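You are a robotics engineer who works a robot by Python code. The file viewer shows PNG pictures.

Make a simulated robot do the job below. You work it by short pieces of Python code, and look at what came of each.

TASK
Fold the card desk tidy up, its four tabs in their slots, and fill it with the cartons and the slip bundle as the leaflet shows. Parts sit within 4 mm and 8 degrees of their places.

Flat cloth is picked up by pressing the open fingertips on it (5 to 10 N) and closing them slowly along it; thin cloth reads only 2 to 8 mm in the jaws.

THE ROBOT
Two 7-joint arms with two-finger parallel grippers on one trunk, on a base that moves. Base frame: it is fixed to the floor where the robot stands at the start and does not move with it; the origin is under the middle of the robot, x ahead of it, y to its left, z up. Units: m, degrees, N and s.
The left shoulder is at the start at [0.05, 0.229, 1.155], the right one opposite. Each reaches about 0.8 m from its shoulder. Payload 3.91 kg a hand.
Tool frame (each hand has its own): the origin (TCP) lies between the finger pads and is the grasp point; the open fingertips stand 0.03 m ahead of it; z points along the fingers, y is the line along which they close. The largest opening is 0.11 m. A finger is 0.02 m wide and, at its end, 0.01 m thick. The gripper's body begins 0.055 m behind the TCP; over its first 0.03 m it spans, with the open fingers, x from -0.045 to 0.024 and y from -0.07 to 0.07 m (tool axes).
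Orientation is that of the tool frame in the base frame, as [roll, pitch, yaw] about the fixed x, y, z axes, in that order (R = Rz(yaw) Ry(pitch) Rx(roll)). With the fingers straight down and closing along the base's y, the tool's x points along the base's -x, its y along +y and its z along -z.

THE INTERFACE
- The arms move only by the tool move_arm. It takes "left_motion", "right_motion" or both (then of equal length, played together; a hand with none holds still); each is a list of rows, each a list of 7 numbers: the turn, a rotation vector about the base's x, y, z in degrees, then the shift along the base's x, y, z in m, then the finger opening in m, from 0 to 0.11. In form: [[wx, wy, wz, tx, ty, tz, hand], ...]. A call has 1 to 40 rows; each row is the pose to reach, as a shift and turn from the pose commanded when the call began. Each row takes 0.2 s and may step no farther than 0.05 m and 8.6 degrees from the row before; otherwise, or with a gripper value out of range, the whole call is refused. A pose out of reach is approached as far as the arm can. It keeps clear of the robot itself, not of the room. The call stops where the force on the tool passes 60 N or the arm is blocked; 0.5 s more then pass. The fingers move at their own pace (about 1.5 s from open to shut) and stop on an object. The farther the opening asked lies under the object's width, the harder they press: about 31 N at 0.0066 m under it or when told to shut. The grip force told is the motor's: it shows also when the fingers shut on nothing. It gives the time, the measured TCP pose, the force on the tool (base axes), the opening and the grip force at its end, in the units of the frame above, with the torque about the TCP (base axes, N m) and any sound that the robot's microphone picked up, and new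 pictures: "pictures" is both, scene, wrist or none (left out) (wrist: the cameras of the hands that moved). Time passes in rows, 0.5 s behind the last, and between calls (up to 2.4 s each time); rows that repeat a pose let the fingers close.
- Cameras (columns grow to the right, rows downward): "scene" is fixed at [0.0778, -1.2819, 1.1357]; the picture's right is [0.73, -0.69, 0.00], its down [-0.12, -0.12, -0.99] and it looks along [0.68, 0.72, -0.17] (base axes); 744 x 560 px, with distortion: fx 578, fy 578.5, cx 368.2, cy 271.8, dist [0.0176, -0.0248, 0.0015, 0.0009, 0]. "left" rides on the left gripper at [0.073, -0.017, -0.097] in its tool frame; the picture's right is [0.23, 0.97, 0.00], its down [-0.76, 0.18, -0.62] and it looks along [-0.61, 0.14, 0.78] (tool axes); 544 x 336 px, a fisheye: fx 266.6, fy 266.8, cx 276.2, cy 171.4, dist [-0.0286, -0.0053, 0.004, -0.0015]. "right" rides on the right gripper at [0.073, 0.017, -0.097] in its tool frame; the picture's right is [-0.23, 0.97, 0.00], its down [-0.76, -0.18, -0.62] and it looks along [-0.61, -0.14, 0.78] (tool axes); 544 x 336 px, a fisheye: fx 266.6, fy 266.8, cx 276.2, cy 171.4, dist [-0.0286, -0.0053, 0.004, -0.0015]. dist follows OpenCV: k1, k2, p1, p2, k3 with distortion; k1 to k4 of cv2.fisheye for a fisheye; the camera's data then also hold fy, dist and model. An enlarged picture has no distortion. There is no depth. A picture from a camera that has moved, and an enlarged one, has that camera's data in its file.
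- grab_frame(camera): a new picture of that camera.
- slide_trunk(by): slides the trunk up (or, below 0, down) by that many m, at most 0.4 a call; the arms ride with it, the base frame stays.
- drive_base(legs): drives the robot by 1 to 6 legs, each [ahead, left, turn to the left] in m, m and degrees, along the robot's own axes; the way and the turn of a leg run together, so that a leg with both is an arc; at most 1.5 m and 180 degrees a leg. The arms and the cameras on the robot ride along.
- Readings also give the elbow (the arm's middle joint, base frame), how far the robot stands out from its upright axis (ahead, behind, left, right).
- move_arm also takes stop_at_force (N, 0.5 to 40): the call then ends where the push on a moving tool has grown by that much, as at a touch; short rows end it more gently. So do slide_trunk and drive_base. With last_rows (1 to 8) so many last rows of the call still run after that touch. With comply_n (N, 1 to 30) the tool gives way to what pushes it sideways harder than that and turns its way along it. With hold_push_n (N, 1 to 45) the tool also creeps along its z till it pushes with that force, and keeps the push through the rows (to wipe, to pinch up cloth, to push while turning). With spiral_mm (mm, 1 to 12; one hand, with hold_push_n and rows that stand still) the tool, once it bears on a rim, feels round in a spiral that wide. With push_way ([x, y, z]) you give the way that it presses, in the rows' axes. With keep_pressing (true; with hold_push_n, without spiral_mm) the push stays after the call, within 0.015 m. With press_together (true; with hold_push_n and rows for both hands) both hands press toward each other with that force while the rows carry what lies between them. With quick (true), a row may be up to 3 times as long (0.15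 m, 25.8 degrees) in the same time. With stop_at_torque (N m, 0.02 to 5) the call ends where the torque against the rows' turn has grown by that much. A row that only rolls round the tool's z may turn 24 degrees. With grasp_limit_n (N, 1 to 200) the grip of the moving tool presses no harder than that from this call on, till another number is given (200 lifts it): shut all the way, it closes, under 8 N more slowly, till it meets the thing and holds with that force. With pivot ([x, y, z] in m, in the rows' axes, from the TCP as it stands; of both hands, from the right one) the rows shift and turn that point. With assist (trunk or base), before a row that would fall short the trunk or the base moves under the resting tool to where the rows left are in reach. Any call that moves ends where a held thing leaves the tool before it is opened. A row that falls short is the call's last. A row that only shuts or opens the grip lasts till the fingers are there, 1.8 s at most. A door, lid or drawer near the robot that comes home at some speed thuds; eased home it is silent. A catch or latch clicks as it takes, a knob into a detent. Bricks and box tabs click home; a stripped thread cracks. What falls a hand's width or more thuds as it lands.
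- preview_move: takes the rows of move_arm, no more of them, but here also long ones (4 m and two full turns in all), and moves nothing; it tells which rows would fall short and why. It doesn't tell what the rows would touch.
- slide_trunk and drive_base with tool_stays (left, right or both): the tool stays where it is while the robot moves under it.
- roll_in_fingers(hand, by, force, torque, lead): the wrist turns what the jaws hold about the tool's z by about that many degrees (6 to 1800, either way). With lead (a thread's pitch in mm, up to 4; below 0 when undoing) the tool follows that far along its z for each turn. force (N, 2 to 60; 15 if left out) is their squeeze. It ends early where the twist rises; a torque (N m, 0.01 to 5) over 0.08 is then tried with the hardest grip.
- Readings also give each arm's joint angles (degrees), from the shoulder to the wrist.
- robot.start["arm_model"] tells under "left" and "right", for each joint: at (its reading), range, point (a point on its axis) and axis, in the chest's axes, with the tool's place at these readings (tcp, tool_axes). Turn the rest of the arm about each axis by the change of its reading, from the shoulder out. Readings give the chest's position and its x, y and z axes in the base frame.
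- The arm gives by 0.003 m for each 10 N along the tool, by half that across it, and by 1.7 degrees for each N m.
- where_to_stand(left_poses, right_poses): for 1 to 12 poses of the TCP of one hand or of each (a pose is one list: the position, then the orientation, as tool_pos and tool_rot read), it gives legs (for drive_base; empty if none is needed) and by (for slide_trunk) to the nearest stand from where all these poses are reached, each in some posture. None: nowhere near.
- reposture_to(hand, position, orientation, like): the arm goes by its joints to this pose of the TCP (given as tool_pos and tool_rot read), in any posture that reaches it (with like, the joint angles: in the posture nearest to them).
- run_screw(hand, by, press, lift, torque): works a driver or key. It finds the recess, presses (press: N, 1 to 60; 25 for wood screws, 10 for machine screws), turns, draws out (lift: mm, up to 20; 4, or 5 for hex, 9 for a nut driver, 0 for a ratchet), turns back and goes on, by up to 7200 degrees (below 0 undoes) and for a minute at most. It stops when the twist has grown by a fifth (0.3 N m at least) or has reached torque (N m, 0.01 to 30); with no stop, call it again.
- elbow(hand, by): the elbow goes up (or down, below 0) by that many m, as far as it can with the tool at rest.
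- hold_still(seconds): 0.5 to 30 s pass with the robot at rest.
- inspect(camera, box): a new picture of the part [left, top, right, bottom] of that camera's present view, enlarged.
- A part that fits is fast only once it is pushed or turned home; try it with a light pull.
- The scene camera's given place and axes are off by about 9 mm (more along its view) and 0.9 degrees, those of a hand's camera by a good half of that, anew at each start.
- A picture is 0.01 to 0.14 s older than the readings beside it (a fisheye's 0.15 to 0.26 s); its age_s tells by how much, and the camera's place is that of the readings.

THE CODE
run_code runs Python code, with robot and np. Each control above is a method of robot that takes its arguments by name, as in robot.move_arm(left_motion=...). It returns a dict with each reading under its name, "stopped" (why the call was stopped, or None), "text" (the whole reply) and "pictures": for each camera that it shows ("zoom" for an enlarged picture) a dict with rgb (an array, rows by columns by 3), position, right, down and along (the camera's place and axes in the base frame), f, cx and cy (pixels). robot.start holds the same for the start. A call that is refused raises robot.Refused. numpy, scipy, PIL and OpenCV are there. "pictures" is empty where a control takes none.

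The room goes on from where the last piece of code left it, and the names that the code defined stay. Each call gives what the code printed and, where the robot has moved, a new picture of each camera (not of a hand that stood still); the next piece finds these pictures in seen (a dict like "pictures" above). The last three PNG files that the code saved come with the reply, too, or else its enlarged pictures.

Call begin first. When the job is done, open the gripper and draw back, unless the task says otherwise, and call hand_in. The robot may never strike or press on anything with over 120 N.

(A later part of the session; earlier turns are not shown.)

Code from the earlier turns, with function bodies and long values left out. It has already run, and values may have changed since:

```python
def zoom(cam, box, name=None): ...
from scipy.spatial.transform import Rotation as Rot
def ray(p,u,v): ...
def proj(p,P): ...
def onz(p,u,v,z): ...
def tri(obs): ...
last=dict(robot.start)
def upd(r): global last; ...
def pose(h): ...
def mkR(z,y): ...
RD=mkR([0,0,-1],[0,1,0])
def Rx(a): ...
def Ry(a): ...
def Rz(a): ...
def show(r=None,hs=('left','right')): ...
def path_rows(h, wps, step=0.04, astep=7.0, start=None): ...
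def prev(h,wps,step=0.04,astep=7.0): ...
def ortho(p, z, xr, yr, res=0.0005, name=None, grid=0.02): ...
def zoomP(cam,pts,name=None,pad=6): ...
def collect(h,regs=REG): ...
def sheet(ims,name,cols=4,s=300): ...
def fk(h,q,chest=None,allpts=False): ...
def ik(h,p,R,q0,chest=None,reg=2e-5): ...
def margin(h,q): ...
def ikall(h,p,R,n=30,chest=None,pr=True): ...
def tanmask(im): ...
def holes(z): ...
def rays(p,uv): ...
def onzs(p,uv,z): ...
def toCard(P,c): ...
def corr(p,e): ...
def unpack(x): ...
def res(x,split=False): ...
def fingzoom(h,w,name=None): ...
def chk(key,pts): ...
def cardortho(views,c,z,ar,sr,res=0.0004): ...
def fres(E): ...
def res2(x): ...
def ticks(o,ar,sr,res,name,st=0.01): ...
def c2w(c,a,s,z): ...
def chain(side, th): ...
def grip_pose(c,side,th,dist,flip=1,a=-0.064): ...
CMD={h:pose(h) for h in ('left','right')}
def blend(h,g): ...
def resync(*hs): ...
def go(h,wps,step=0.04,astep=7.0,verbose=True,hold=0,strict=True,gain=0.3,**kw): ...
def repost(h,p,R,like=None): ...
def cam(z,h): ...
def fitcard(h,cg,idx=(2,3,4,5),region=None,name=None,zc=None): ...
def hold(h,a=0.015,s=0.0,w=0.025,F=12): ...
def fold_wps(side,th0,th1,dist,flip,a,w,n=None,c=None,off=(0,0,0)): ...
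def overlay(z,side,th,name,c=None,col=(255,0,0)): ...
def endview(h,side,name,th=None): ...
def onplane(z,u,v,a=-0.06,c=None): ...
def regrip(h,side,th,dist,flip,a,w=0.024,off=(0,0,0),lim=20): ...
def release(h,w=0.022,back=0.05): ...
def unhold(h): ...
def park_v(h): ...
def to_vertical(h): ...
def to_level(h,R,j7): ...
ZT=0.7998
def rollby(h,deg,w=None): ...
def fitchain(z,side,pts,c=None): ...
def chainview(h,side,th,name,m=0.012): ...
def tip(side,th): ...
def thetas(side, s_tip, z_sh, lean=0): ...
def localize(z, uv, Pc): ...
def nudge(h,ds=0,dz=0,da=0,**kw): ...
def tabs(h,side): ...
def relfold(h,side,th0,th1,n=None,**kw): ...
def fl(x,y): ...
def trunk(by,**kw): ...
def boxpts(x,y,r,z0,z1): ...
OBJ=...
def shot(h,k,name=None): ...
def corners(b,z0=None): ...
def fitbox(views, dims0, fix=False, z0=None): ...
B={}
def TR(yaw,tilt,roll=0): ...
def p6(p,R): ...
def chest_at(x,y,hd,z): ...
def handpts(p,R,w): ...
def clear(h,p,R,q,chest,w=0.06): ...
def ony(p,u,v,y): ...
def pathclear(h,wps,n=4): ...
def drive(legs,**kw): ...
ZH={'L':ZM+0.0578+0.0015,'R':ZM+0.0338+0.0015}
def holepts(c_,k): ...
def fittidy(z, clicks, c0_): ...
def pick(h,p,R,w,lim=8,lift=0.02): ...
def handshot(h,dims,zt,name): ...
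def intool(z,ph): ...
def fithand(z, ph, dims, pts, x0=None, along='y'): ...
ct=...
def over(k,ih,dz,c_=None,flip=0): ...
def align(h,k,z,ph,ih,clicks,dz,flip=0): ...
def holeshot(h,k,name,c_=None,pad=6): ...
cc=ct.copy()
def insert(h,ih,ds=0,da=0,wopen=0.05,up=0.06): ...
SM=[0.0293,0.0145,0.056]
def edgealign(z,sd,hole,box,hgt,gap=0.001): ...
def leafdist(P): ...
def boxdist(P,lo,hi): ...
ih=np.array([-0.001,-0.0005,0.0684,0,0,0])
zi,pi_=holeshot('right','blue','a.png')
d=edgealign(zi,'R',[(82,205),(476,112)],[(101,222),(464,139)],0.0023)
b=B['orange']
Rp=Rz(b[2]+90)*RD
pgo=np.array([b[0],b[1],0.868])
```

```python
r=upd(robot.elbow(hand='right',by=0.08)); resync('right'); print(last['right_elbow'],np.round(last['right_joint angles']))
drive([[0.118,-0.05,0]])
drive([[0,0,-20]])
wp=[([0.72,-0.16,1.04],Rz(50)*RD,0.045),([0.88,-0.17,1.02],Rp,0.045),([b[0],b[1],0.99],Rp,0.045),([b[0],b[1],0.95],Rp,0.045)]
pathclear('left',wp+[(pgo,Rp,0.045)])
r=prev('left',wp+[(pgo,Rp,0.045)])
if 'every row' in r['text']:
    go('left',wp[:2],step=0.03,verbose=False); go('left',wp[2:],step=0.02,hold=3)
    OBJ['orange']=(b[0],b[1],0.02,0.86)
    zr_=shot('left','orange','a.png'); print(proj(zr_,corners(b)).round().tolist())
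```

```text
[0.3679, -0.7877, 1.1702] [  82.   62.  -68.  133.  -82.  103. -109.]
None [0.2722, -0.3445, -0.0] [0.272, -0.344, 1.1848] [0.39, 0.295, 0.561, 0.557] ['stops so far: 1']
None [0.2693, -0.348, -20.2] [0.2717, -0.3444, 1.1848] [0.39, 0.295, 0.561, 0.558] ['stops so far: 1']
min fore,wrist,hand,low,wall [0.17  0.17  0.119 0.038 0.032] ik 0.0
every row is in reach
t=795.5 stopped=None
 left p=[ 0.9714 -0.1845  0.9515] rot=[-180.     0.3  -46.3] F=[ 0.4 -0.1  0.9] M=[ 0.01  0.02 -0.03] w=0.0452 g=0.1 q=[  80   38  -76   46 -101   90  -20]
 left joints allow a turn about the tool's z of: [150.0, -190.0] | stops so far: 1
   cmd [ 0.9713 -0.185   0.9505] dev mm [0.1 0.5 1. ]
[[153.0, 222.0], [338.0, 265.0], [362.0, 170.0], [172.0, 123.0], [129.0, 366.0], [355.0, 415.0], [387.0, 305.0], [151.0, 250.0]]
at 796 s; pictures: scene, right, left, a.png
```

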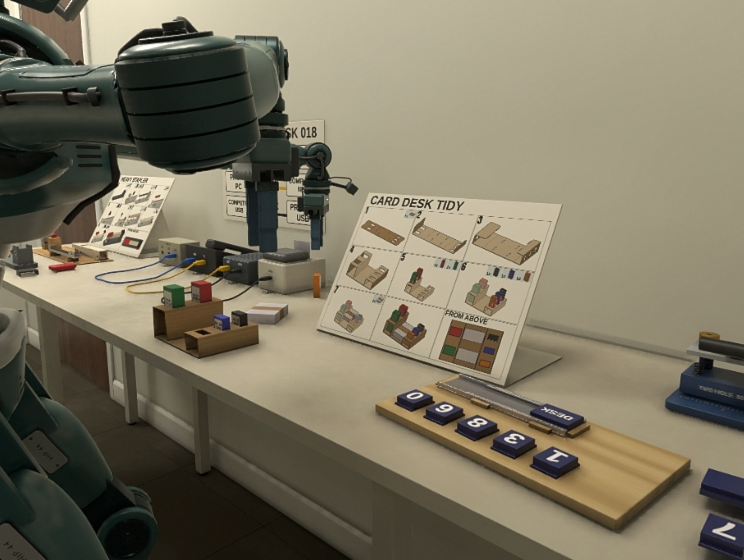

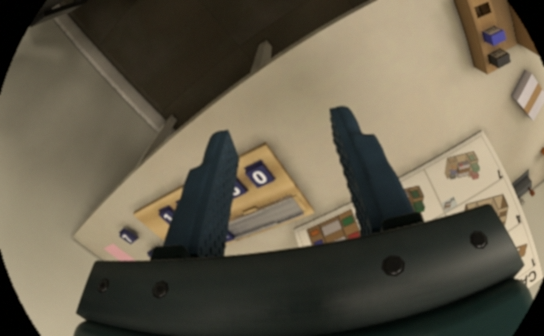

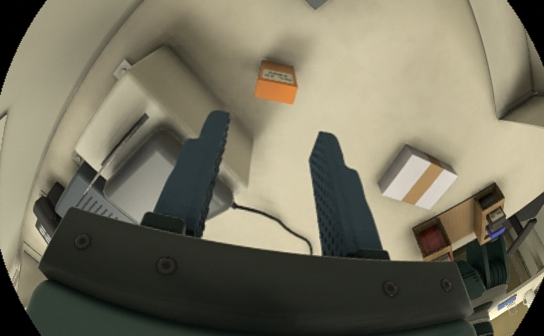

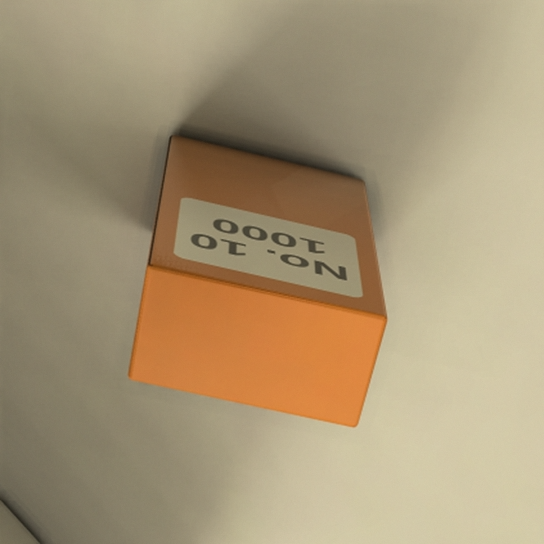

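```python
b=fitbox([(zr_,[(147,264),(387,317),(357,428),(128,378)],[(171,134),(364,181)])],SM,fix=True)
pick('left',[b[0],b[1],0.868],Rz(b[2]+90)*RD,0.045)
go('left',[([b[0],b[1],0.99],None,None),([0.86,-0.2,1.03],None,None),([0.72,-0.2,1.04],Rz(20)*RD,None)],step=0.02,astep=6)
drive([[0,0,20]])
drive([[-0.115,0.05,0]])
```

```text
box xy [ 0.97   -0.1844] yaw 44.0 dims [29.3 14.5 56. ] rms 0.25
t=802.3 stopped=None
 left p=[ 0.9695 -0.185   0.8672] rot=[-180.     0.1  -45.8] F=[0.3 0.5 0.1] M=[-0.01  0.04  0.  ] w=0.0294 g=7.4 q=[  73   35  -77   40 -102   81  -22]
 left joints allow a turn about the tool's z of: [150.0, -190.0] | stops so far: 1
   cmd [ 0.9697 -0.1847  0.8676] dev mm [-0.2 -0.3 -0.4]
t=803.8 stopped=None
 left p=[ 0.9698 -0.1843  0.8894] rot=[-180.     0.1  -45.8] F=[-0.6 -0.4  0.4] M=[-0.04 -0.01  0.  ] w=0.0294 g=7.4 q=[  74   36  -77   42 -101   83  -20]
 left joints allow a turn about the tool's z of: [150.0, -190.0] | stops so far: 1
   cmd [ 0.9697 -0.1846  0.8881] dev mm [0.1 0.3 1.3]
t=810.7 stopped=None
 left p=[ 0.72   -0.1993  1.0386] rot=[-179.9   -0.1 -160. ] F=[ 0.  -0.1 -0.6] M=[-0.01  0.    0.01] w=0.0294 g=7.5 q=[ 78  69 -67 122 -87 102 -87]
 left joints allow a turn about the tool's z of: [80.0, -260.0] | stops so far: 1
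   cmd [ 0.72   -0.1998  1.0396] dev mm [ 0.   0.5 -1. ]
None [0.2702, -0.3433, -0.0] [0.2723, -0.3438, 1.1833] [0.425, 0.295, 0.58, 0.556] ['stops so far: 1']
None [0.1572, -0.2914, -0.3] [0.157, -0.2936, 1.1836] [0.425, 0.295, 0.579, 0.556] ['stops so far: 1']
at 813 s; pictures: scene, right, left
```

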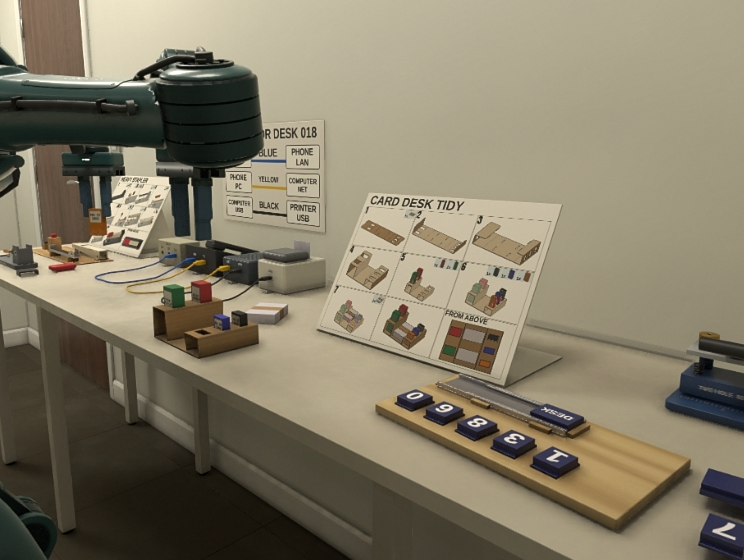

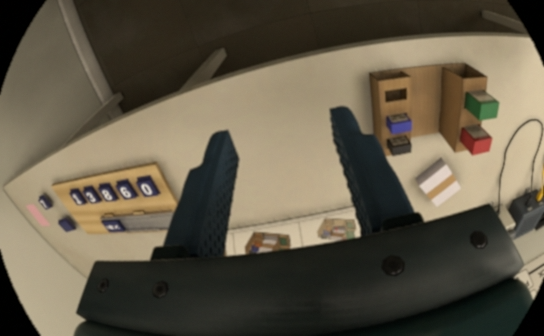

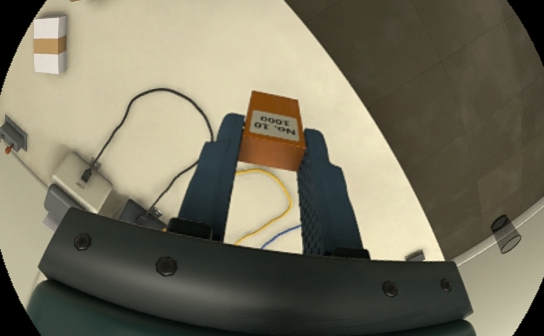

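```python
go('right',[([0.46,-0.70,1.06],RD,0.05)],verbose=False)
ih=np.array([-0.002,0.0007,0.0684,0,0,0]); ct[0]=0.5975
p,R=over('orange',ih,0.006)
go('left',[([0.55,-0.2,1.03],R,None),(np.r_[p[:2],1.02],R,None)],step=0.025,astep=6,verbose=False)
go('left',(p+[0,0,0.03],R,None),step=0.015,verbose=False)
go('left',(p,R,None),step=0.008,hold=4,stop_at_force=3)
zi=cam(zoomP('left',np.vstack([holepts(ct,'orange'),holepts(ct,'orange')+[0,0,0.02]]),'a.png',pad=6),'left'); pi_=pose('left')
zoom('scene',[165,303,245,363],'b.png');
```

```text
t=822.9 stopped=None
 left p=[ 0.559  -0.3816  0.9104] rot=[ 179.7   -0.2 -179. ] F=[ 0.3 -0.2 -0.3] M=[-0.01 -0.02  0.01] w=0.0294 g=7.5 q=[  77    0  -90   84 -103   89  -95]
 left joints allow a turn about the tool's z of: [70.0, -280.0] | stops so far: 1
   cmd [ 0.5595 -0.3815  0.9108] dev mm [-0.5 -0.1 -0.4]
at 823 s; pictures: scene, right, left, a.png, b.png
```

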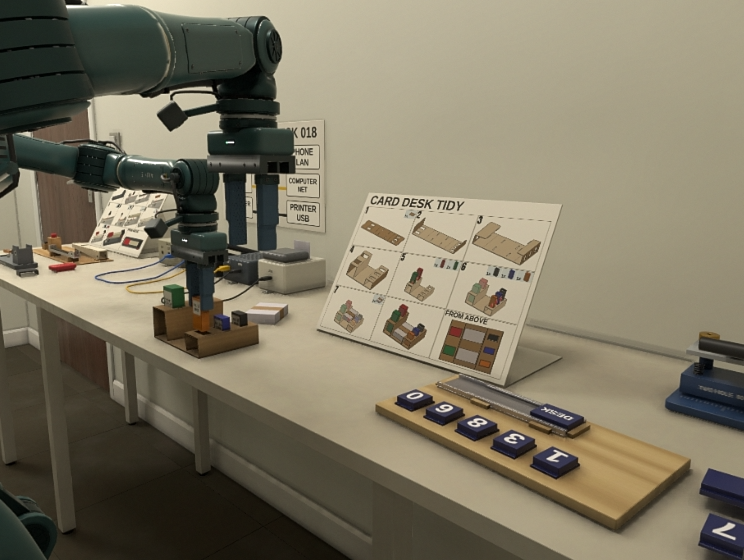

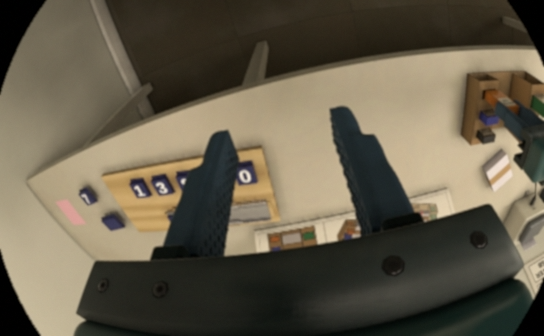

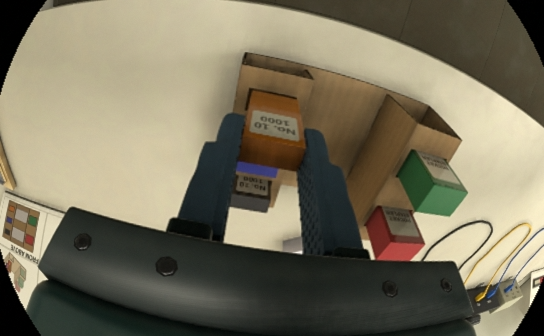

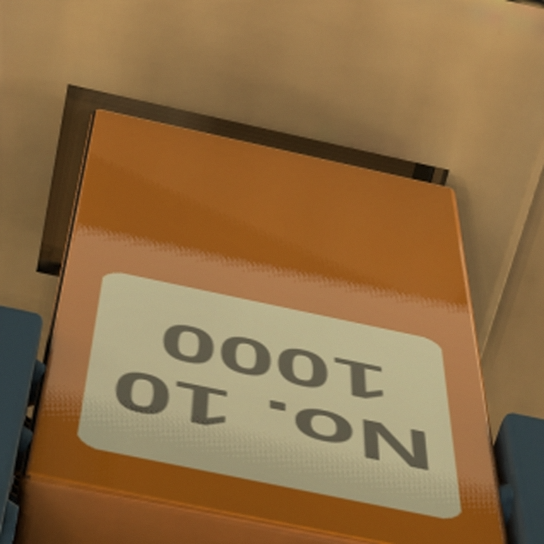

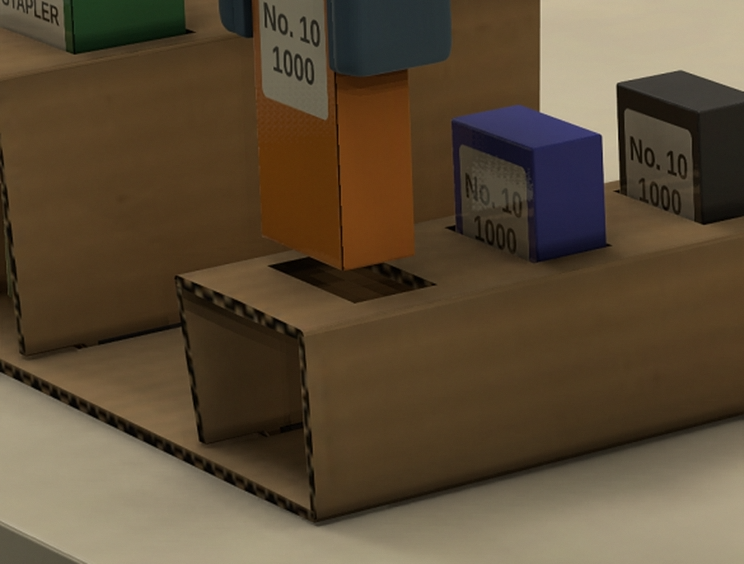

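```python
d=edgealign(zi,'R',[(67,84),(450,170)],[(95,109),(453,187)],0.005)
nudge('left',da=d[0],ds=d[1],dz=-0.003,hold=3,stop_at_force=2.5)
zi,pi_=holeshot('left','orange','a.png')
zoom('scene',[165,303,245,363],'b.png');
```

```text
da,ds mm [ 1.5 -1.1] widths 0.0324 0.0296 yaw diff -0.3
t=824.5 stopped=None
 left p=[ 0.5613 -0.3816  0.9092] rot=[ 179.7   -0.2 -179. ] F=[-0.6 -0.5  0. ] M=[-0.02 -0.03  0.01] w=0.0294 g=7.3 q=[  77    0  -90   83 -103   89  -95]
 left joints allow a turn about the tool's z of: [70.0, -280.0] | stops so far: 1
   cmd [ 0.561  -0.3827  0.9078] dev mm [0.3 1.1 1.4]
at 825 s; pictures: scene, a.png, b.png
```

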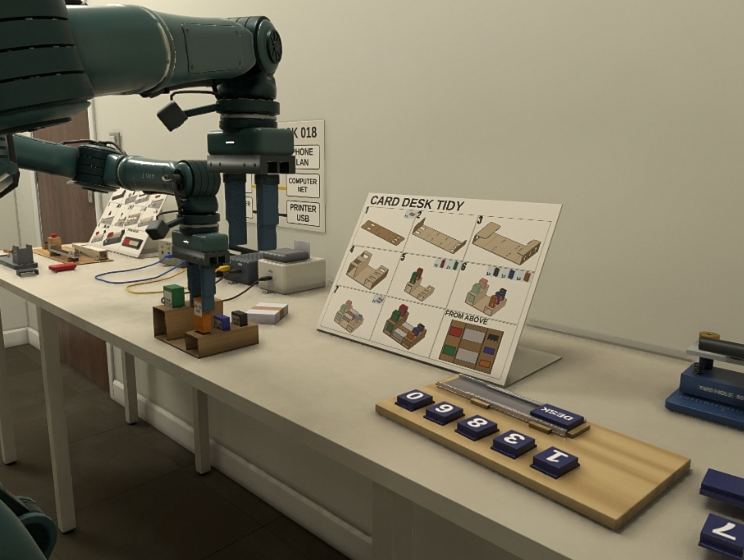

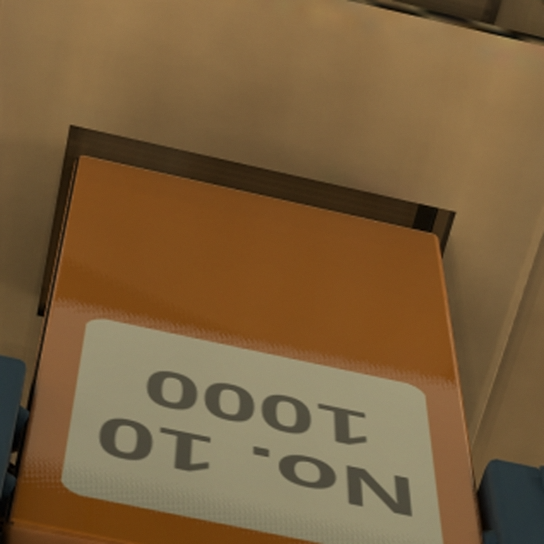

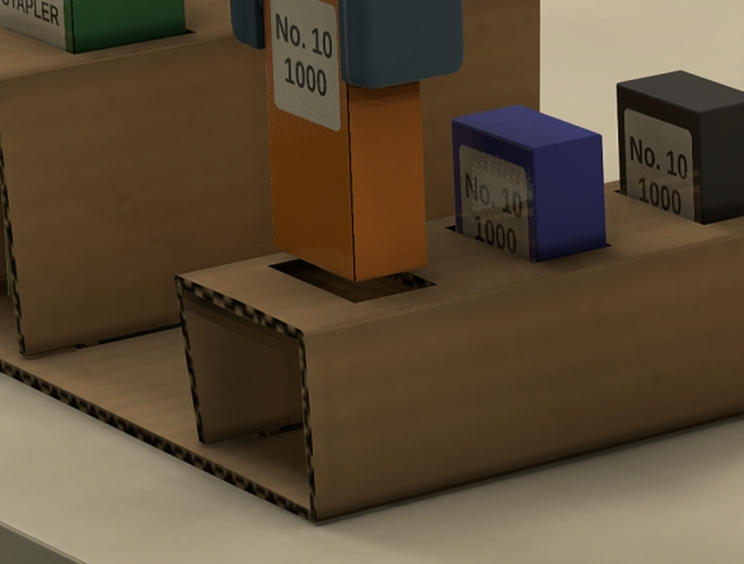

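```python
d=edgealign(zi,'R',[(69,124),(456,211)],[(79,155),(438,234)],0.003)
print(insert('left',ih,da=d[0],ds=d[1],wopen=0.042,up=0.09))
zoom('scene',[150,275,270,365],'a.png');
zoom('scene',[150,325,210,365],'b.png');
```

```text
da,ds mm [-0.1  0.1] widths 0.0324 0.0298 yaw diff -0.2
t=827.1 stopped=None
 left p=[ 0.5597 -0.383   0.8987] rot=[ 179.7   -0.2 -179. ] F=[ 0.3  0.7 -0.1] M=[ 0.01 -0.01 -0.01] w=0.0294 g=7.5 q=[  76    0  -91   83 -104   88  -95]
 left joints allow a turn about the tool's z of: [70.0, -280.0] | stops so far: 1
   cmd [ 0.5609 -0.3825  0.8978] dev mm [-1.2 -0.5  0.9]
t=829.2 stopped=None
 left p=[ 0.5595 -0.3821  0.8764] rot=[ 179.7   -0.2 -179. ] F=[-0.4 -0.1  0.6] M=[0.   0.03 0.02] w=0.0294 g=7.4 q=[  74   -1  -92   81 -105   86  -96]
 left joints allow a turn about the tool's z of: [70.0, -290.0] | stops so far: 1
   cmd [ 0.5609 -0.3825  0.8762] dev mm [-1.4  0.4  0.2]
t=831.7 stopped=stopped in row 10 (left hand): the force on the tool changed by as much as was asked; the commanded pose now lies on the row's line, as far along as the tool got
 left p=[ 0.5605 -0.3833  0.8719] rot=[ 179.7   -0.2 -179. ] F=[ 0.3 -0.6  0.7] M=[0.03 0.   0.01] w=0.0294 g=7.9 q=[  74   -1  -93   81 -106   85  -96]
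 left joints allow a turn about the tool's z of: [70.0, -290.0] | stops so far: 1 | stopped in row 10 (left hand): the force on the tool changed by as much as was asked; the commanded pose now lies on the row's line, as far along as the tool got
   cmd [ 0.5605 -0.3833  0.8719] dev mm [0. 0. 0.]
end height error mm 0.7
True
at 835 s; pictures: scene, left, a.png, b.png
```

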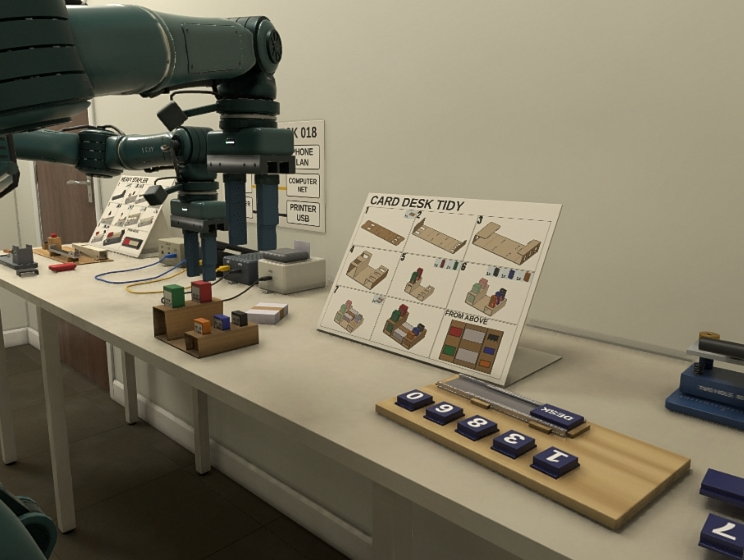

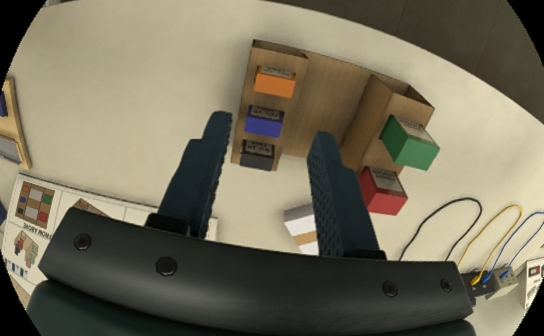

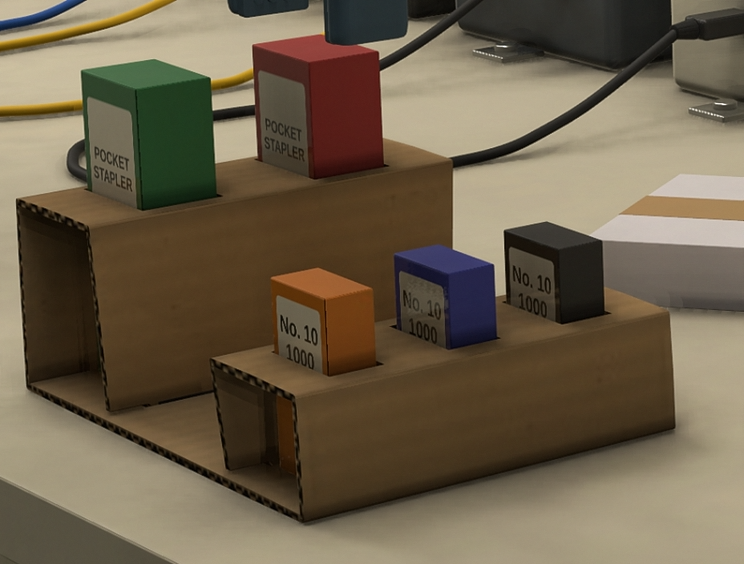

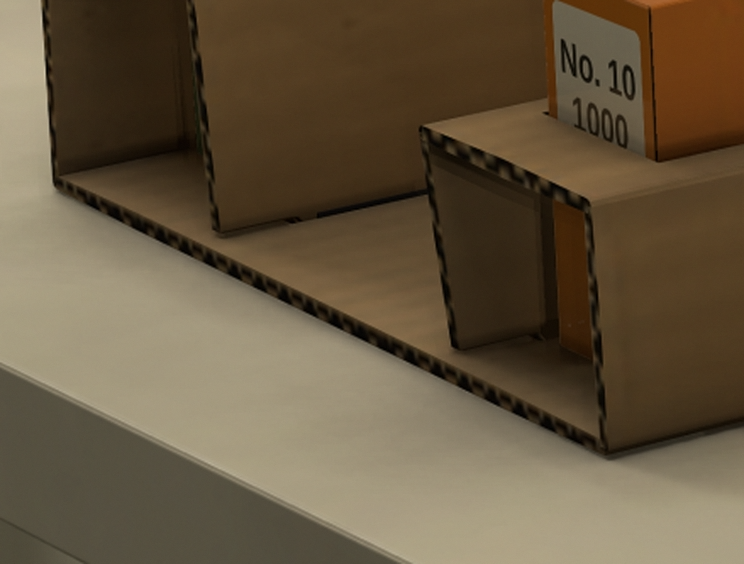

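```python
ZTAB=[(last['time'],zoom('scene',[160,335,190,357]))]
go('left',[([0.56,-0.36,1.02],RD,0.11),([0.60,-0.2,1.04],Rz(50)*RD,0.11)],verbose=False)
drive([[0.08,0,0]])
b=B['bundle']; Rp=Rz(b[2]+90)*RD; offb=0.014
pgp=np.array([b[0],b[1],ZT+0.008+0.03])+Rp.apply([offb,0,0])
wp=[(np.r_[pgp[:2]-[0.03,-0.03],1.0],Rp,0.11),(np.r_[pgp[:2],0.92],Rp,0.11)]
pathclear('left',wp+[(pgp,Rp,0.11)])
r=prev('left',wp+[(pgp,Rp,0.11)])
```

```text
None [0.2361, -0.2939, 0.2] [0.235, -0.2939, 1.1809] [0.503, 0.295, 0.431, 0.601] ['stops so far: 1']
min fore,wrist,hand,low,wall [0.122 0.097 0.041 0.008 0.236] ik 0.0
every row is in reach
at 839 s; pictures: scene, right, left, 809_zoom.png
```

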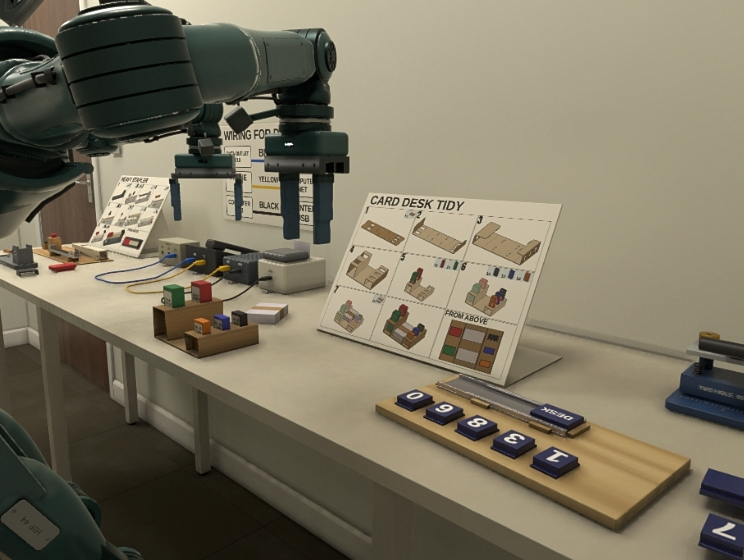

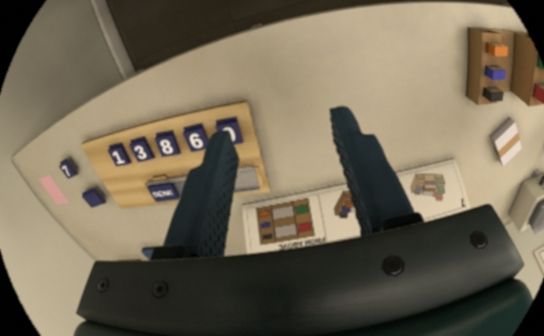

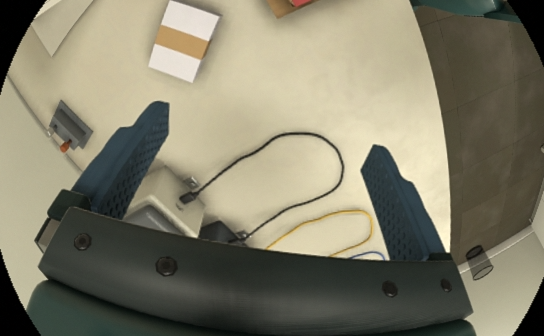

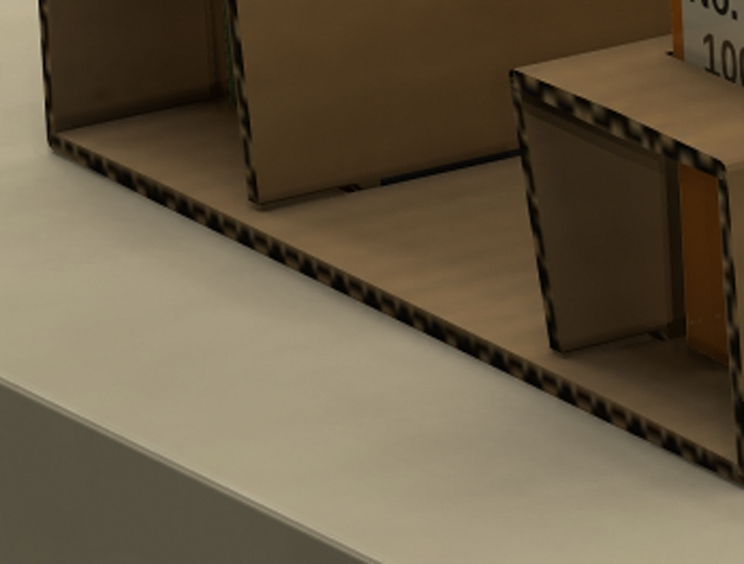

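```python
go('left',wp,step=0.025,hold=3)
OBJ['bundle']=(b[0],b[1],0.045,0.825)
zr_=shot('left','bundle','a.png'); print(proj(zr_,corners(b)).round().tolist())
```

```text
t=842.4 stopped=None
 left p=[ 0.7756 -0.2788  0.9226] rot=[179.7   0.2 -53.7] F=[ 0.8 -0.5 -1.1] M=[ 0.07 -0.01 -0.03] w=0.1101 g=0.1 q=[ 80   8 -87  64 -99  88   2]
 left joints allow a turn about the tool's z of: [170.0, -170.0] | stops so far: 1
   cmd [ 0.775  -0.2794  0.9208] dev mm [0.6 0.6 1.8]
[[93.0, 373.0], [392.0, 432.0], [468.0, 220.0], [112.0, 133.0], [78.0, 410.0], [400.0, 472.0], [485.0, 248.0], [95.0, 155.0]]
at 842 s; pictures: scene, left, a.png
```

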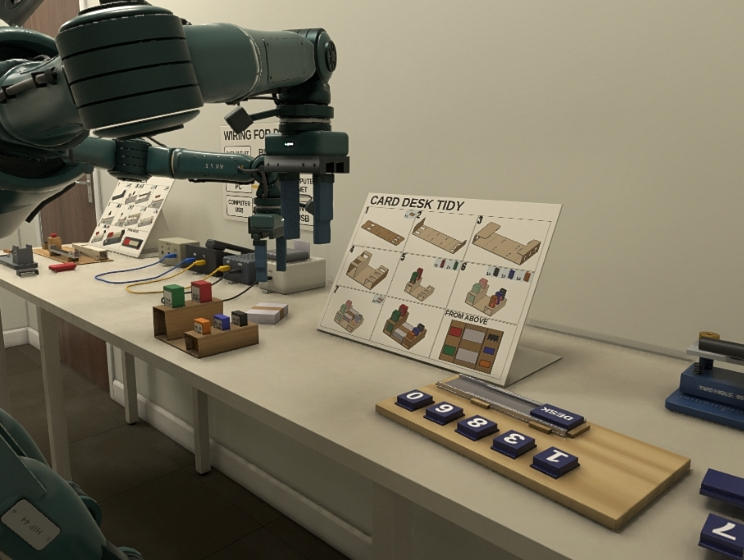

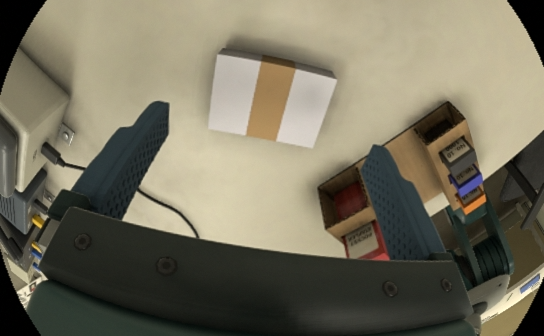

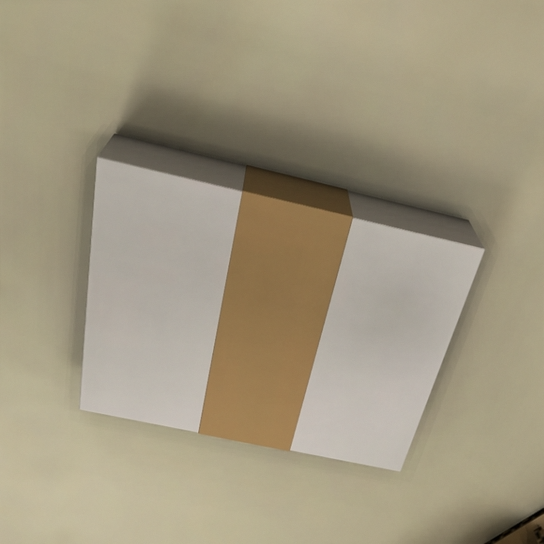

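```python
b=fitbox([(zr_,[(97,157),(485,249),(401,472),(80,409)],[(114,134),(468,220)])],[0.091,0.065,0.0216]); BD=b[3:]
Rp=Rz(b[2]+90)*RD; pgp=np.array([b[0],b[1],ZT+0.008+0.03])+Rp.apply([offb,0,0])
pick('left',pgp,Rp,0.11,lim=12,lift=0.025)
p,R=pose('left'); zh=cam(zoomP('left',[p+R.apply([x,y,z]) for x in(-0.05,0.022) for y in(-0.05,0.05) for z in (0.016,0.04)],'a.png',pad=0),'left'); ph=pose('left')
```

```text
box xy [ 0.7663 -0.2687] yaw 36.6 dims [90.3 64.2 22. ] rms 0.10
t=849.2 stopped=None
 left p=[ 0.7738 -0.2812  0.8381] rot=[-179.9    0.2  -53.3] F=[-0.5 -0.9  0.9] M=[ 0.02  0.01 -0.02] w=0.0905 g=10.9 q=[  73    5  -90   57 -104   79    0]
 left joints allow a turn about the tool's z of: [170.0, -180.0] | stops so far: 1
   cmd [ 0.7743 -0.2806  0.838 ] dev mm [-0.5 -0.6  0.1]
t=850.9 stopped=None
 left p=[ 0.7735 -0.2803  0.8627] rot=[-179.9    0.2  -53.3] F=[-0.8  0.4 -0.9] M=[ 0.   -0.02  0.  ] w=0.0905 g=11.3 q=[  75    6  -90   60 -102   82    1]
 left joints allow a turn about the tool's z of: [170.0, -170.0] | stops so far: 1
   cmd [ 0.774  -0.2805  0.8629] dev mm [-0.5  0.2 -0.2]
at 851 s; pictures: scene, left, a.png
```

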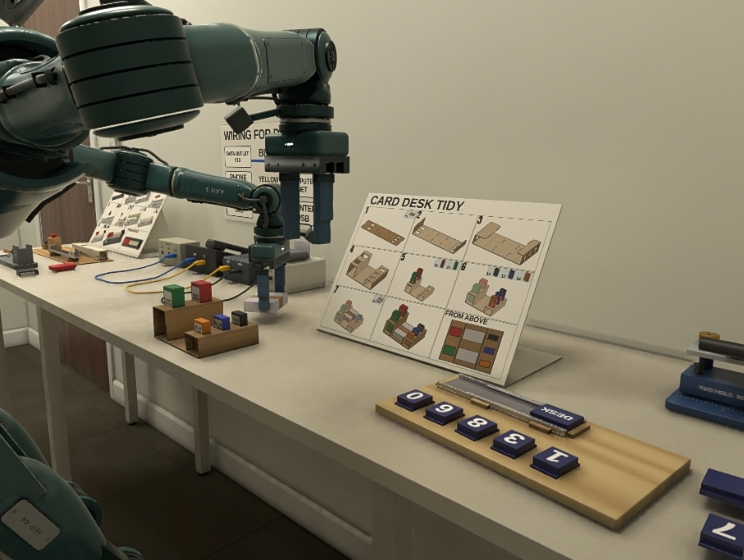

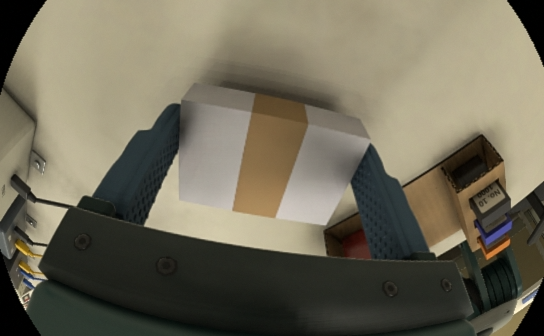

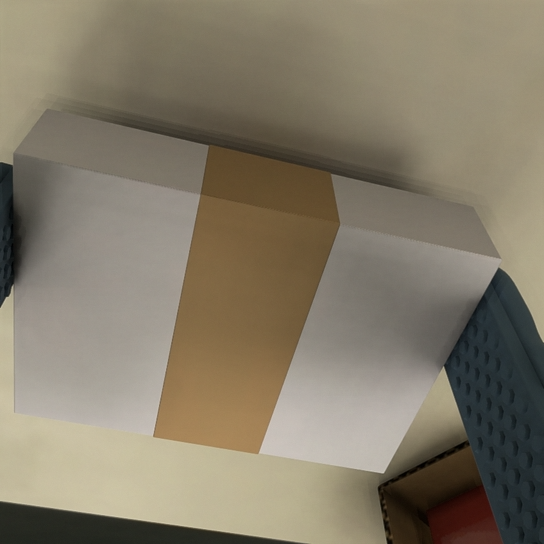

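```python
BD=[0.0905,0.0643,0.022]
ihb=fithand(zh,ph,BD,[((1,-1,1),(47,109)),((1,1,1),(474,207)),((1,-1,0),(13,153)),((1,1,0),(502,259)),((-1,-1,0),(14,412)),((-1,1,0),(385,473))],x0=np.r_[-0.014,0,0.038,0,0,0])
def overb(zb,c_=None):
    c_=ct if c_ is None else c_
    R=Rz(np.degrees(c_[2])+90)*RD*Rot.from_rotvec(ihb[3:]).inv(); return c2w(c_,0,0,zb)-R.apply(ihb[:3]),R
ct[1]=-0.322
p,R=overb(0.915)
go('left',[([0.765,-0.275,0.96],None,None),([0.70,-0.32,0.96],R,None),(p,R,None)],step=0.015,astep=5,hold=4)
zc_=cam(zoomP('left',[c2w(ct,a,s,zz) for a in(-0.06,0.06) for s in(-0.083,0.0) for zz in (0.80,0.86)],'a.png',pad=0),'left'); pc_=pose('left')
zoom('scene',[140,250,280,365],'b.png');
```

```text
bottom centre in tool [-15.2   0.5  39.3] tilt [-0.6  0.3  0.1] rms 0.13
t=856.2 stopped=None
 left p=[ 0.5988 -0.3368  0.9536] rot=[-179.6    0.3  -88.7] F=[ 0.9 -0.6 -1.1] M=[-0.05  0.   -0.02] w=0.0905 g=11.0 q=[ 82   9 -89 102 -98  92   4]
 left joints allow a turn about the tool's z of: [170.0, -170.0] | stops so far: 1
   cmd [ 0.5982 -0.3372  0.954 ] dev mm [ 0.6  0.4 -0.4]
at 856 s; pictures: scene, left, a.png, b.png
```

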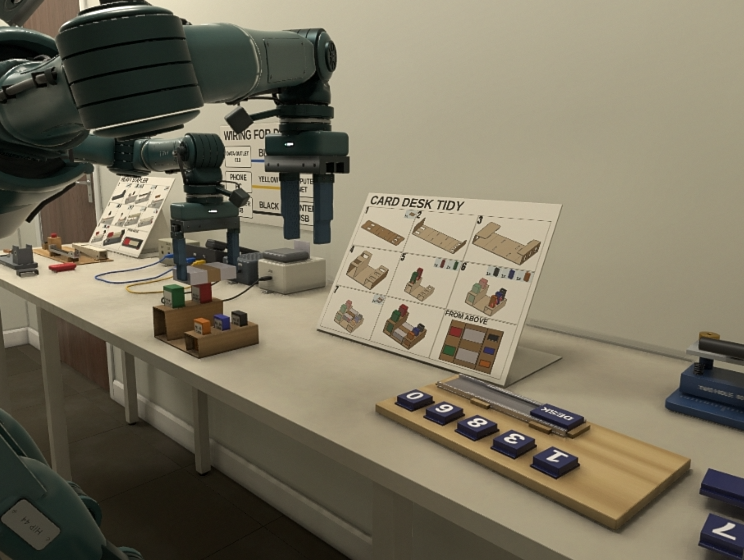

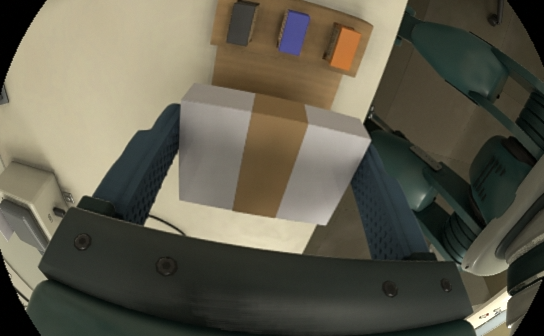

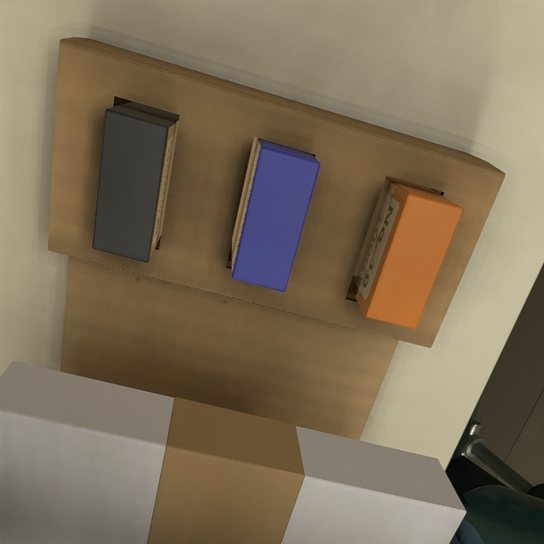

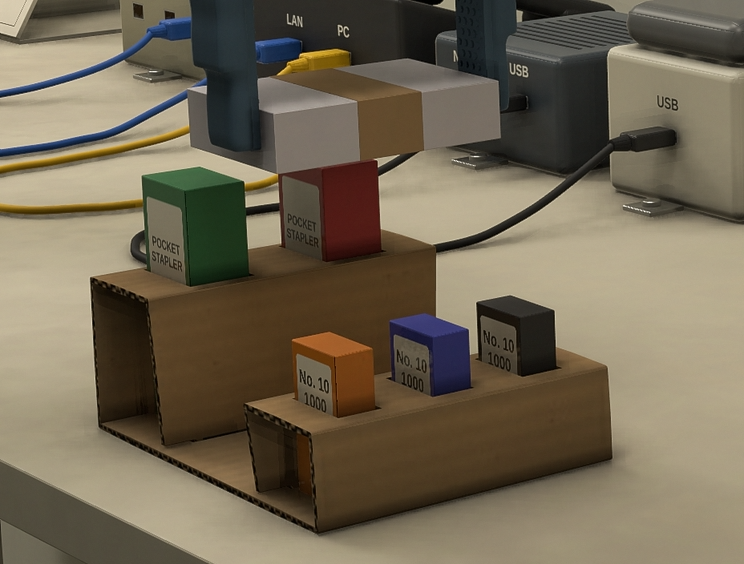

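```python
print(ct, cc, ihb, pose('left'), CMD['left'])
r=robot.grab_frame(camera='left')
from PIL import Image
Image.fromarray(r['pictures']['left']['rgb']).resize((1088,672)).save('l.png')
zs=zoom('scene',[130,235,290,375],'s.png')
```

```text
[ 0.5975 -0.322   0.0187  0.8027] [ 0.595  -0.3218  0.0187  0.8027] [-0.0152  0.0005  0.0393 -0.0097  0.0047  0.0026] (array([ 0.5988, -0.3368,  0.9536]), Rotation.from_matrix(array([[ 0.0227, -0.9997,  0.0069],
                            [-0.9997, -0.0227,  0.0054],
                            [-0.0052, -0.007 , -1.    ]]))) (array([ 0.5982, -0.3372,  0.954 ]), Rotation.from_matrix(array([[ 0.0217, -0.9997,  0.0088],
                            [-0.9998, -0.0217,  0.005 ],
                            [-0.0048, -0.0089, -0.9999]])))
at 856 s; pictures: l.png, s.png
```

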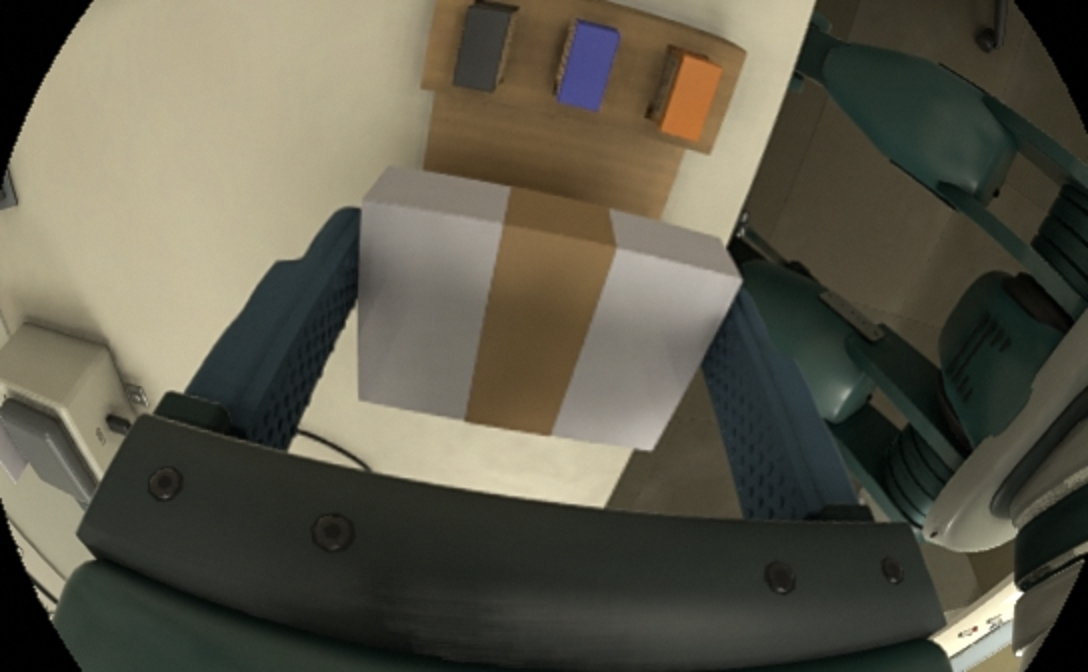

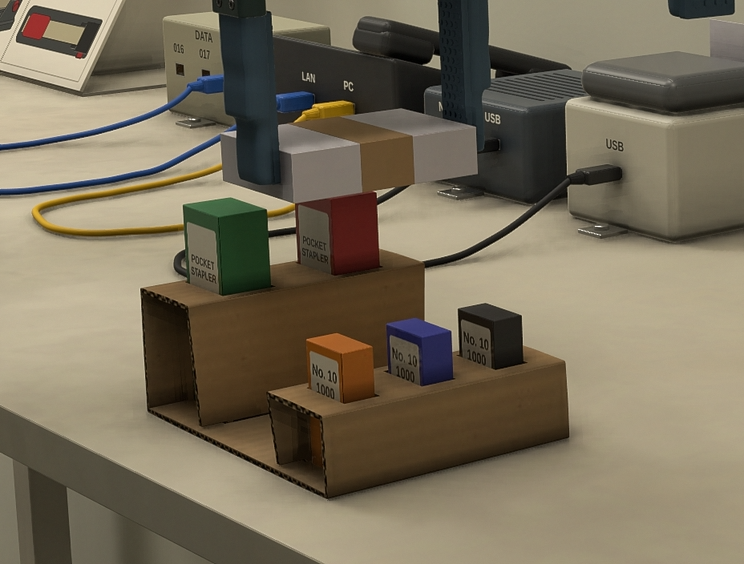

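```python
p,R=overb(0.868)
r=go('left',(p,R,None),step=0.006,hold=2,stop_at_force=3)
zs=zoom('scene',[150,275,270,365],'s.png')
zl=zoom('left',[150,0,420,170],'l.png')
zr=robot.grab_frame(camera='right')['pictures']['right']
print(pose('left'),pose('right'))
```

```text
t=858.6 stopped=None
 left p=[ 0.5973 -0.3382  0.9057] rot=[-179.6    0.3  -88.7] F=[-0.5 -0.3 -1.2] M=[ 0.03  0.02 -0.04] w=0.0905 g=11.1 q=[  78    9  -93  100 -103   88    3]
 left joints allow a turn about the tool's z of: [170.0, -180.0] | stops so far: 1
   cmd [ 0.5977 -0.3377  0.9067] dev mm [-0.4 -0.5 -1. ]
(array([ 0.5973, -0.3382,  0.9057]), Rotation.from_matrix(array([[ 0.0227, -0.9997,  0.0069],
                            [-0.9997, -0.0227,  0.0054],
                            [-0.0052, -0.007 , -1.    ]]))) (array([ 0.5424, -0.6989,  1.0597]), Rotation.from_matrix(array([[-1.    , -0.0035, -0.0035],
                            [-0.0035,  1.    , -0.0035],
                            [ 0.0035, -0.0035, -1.    ]])))
at 859 s; pictures: scene, left, s.png, l.png
```

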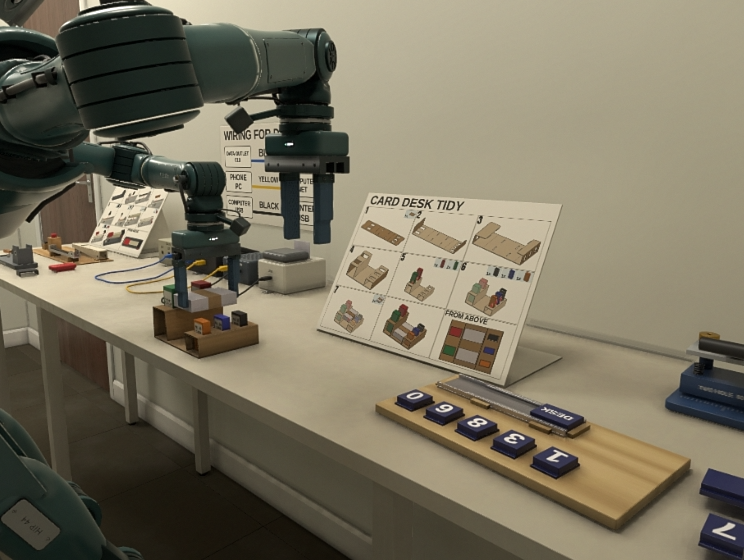

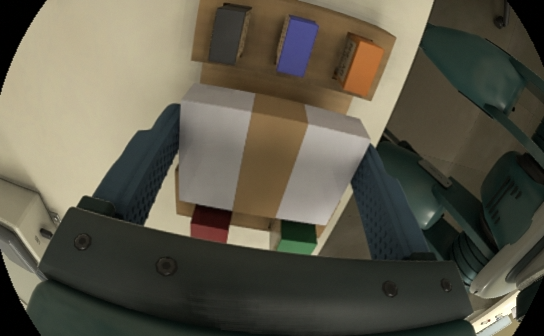

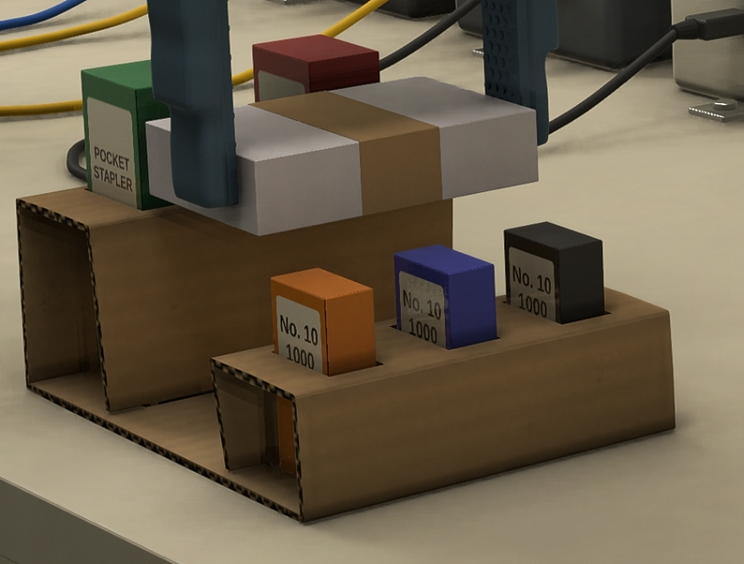

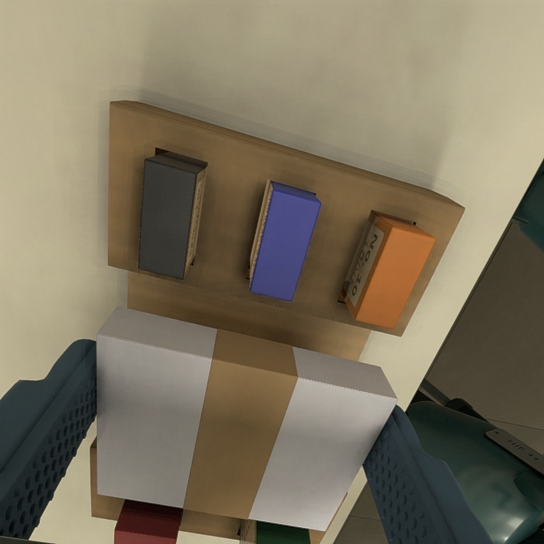

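```python
z=cam(zl,'left')
print(ZH)
for nm,(u,v),zz in [('low outer far',(110,103),0.8366),('low outer near',(462,208),0.8366),('low inner far',(108,265),0.8366),('low inner near',(401,336),0.8366),
   ('base far',(127,305),0.8028),('base near',(362,358),0.8028),
   ('bun bot far',(117,309),0.867),('bun bot near',(380,367),0.867),('bun top far',(97,340),0.889),('bun top near',(396,403),0.889),('bun top far2',(98,496),0.889),('bun top near2',(327,531),0.889),
   ('tall outer far',(91,516),0.8606),('tall inner far',(91,447),0.8606)]:
    P=onz(z,u,v,zz); d=P[:2]-ct[:2]; ca,sa=np.cos(ct[2]),np.sin(ct[2])
    print(nm,(np.array([d[0]*ca+d[1]*sa,-d[0]*sa+d[1]*ca])*1000).round(1))
zz=zoom('scene',[320,285,520,385],'leaf.png')
Image.fromarray(zl['rgb']).resize((1088,1088),Image.LANCZOS).save('l2.png')
```

```text
{'L': 0.8605999999999998, 'R': 0.8365999999999999}
low outer far [ 57.7 -81.1]
low outer near [-61.3 -81. ]
low inner far [ 57.7 -33.9]
low inner near [-62.2 -33.8]
base far [57.7 -6.6]
base near [-64.1  -7.1]
bun bot far [ 46.3 -30.5]
bun bot near [-45.7 -31.1]
bun top far [ 46.1 -29.5]
bun top near [-45.7 -29.9]
bun top far2 [46.1 35.2]
bun top near2 [-46.3  33.9]
tall outer far [58.1 82.7]
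tall inner far [57.5 36.5]
at 859 s; pictures: leaf.png, l2.png
```

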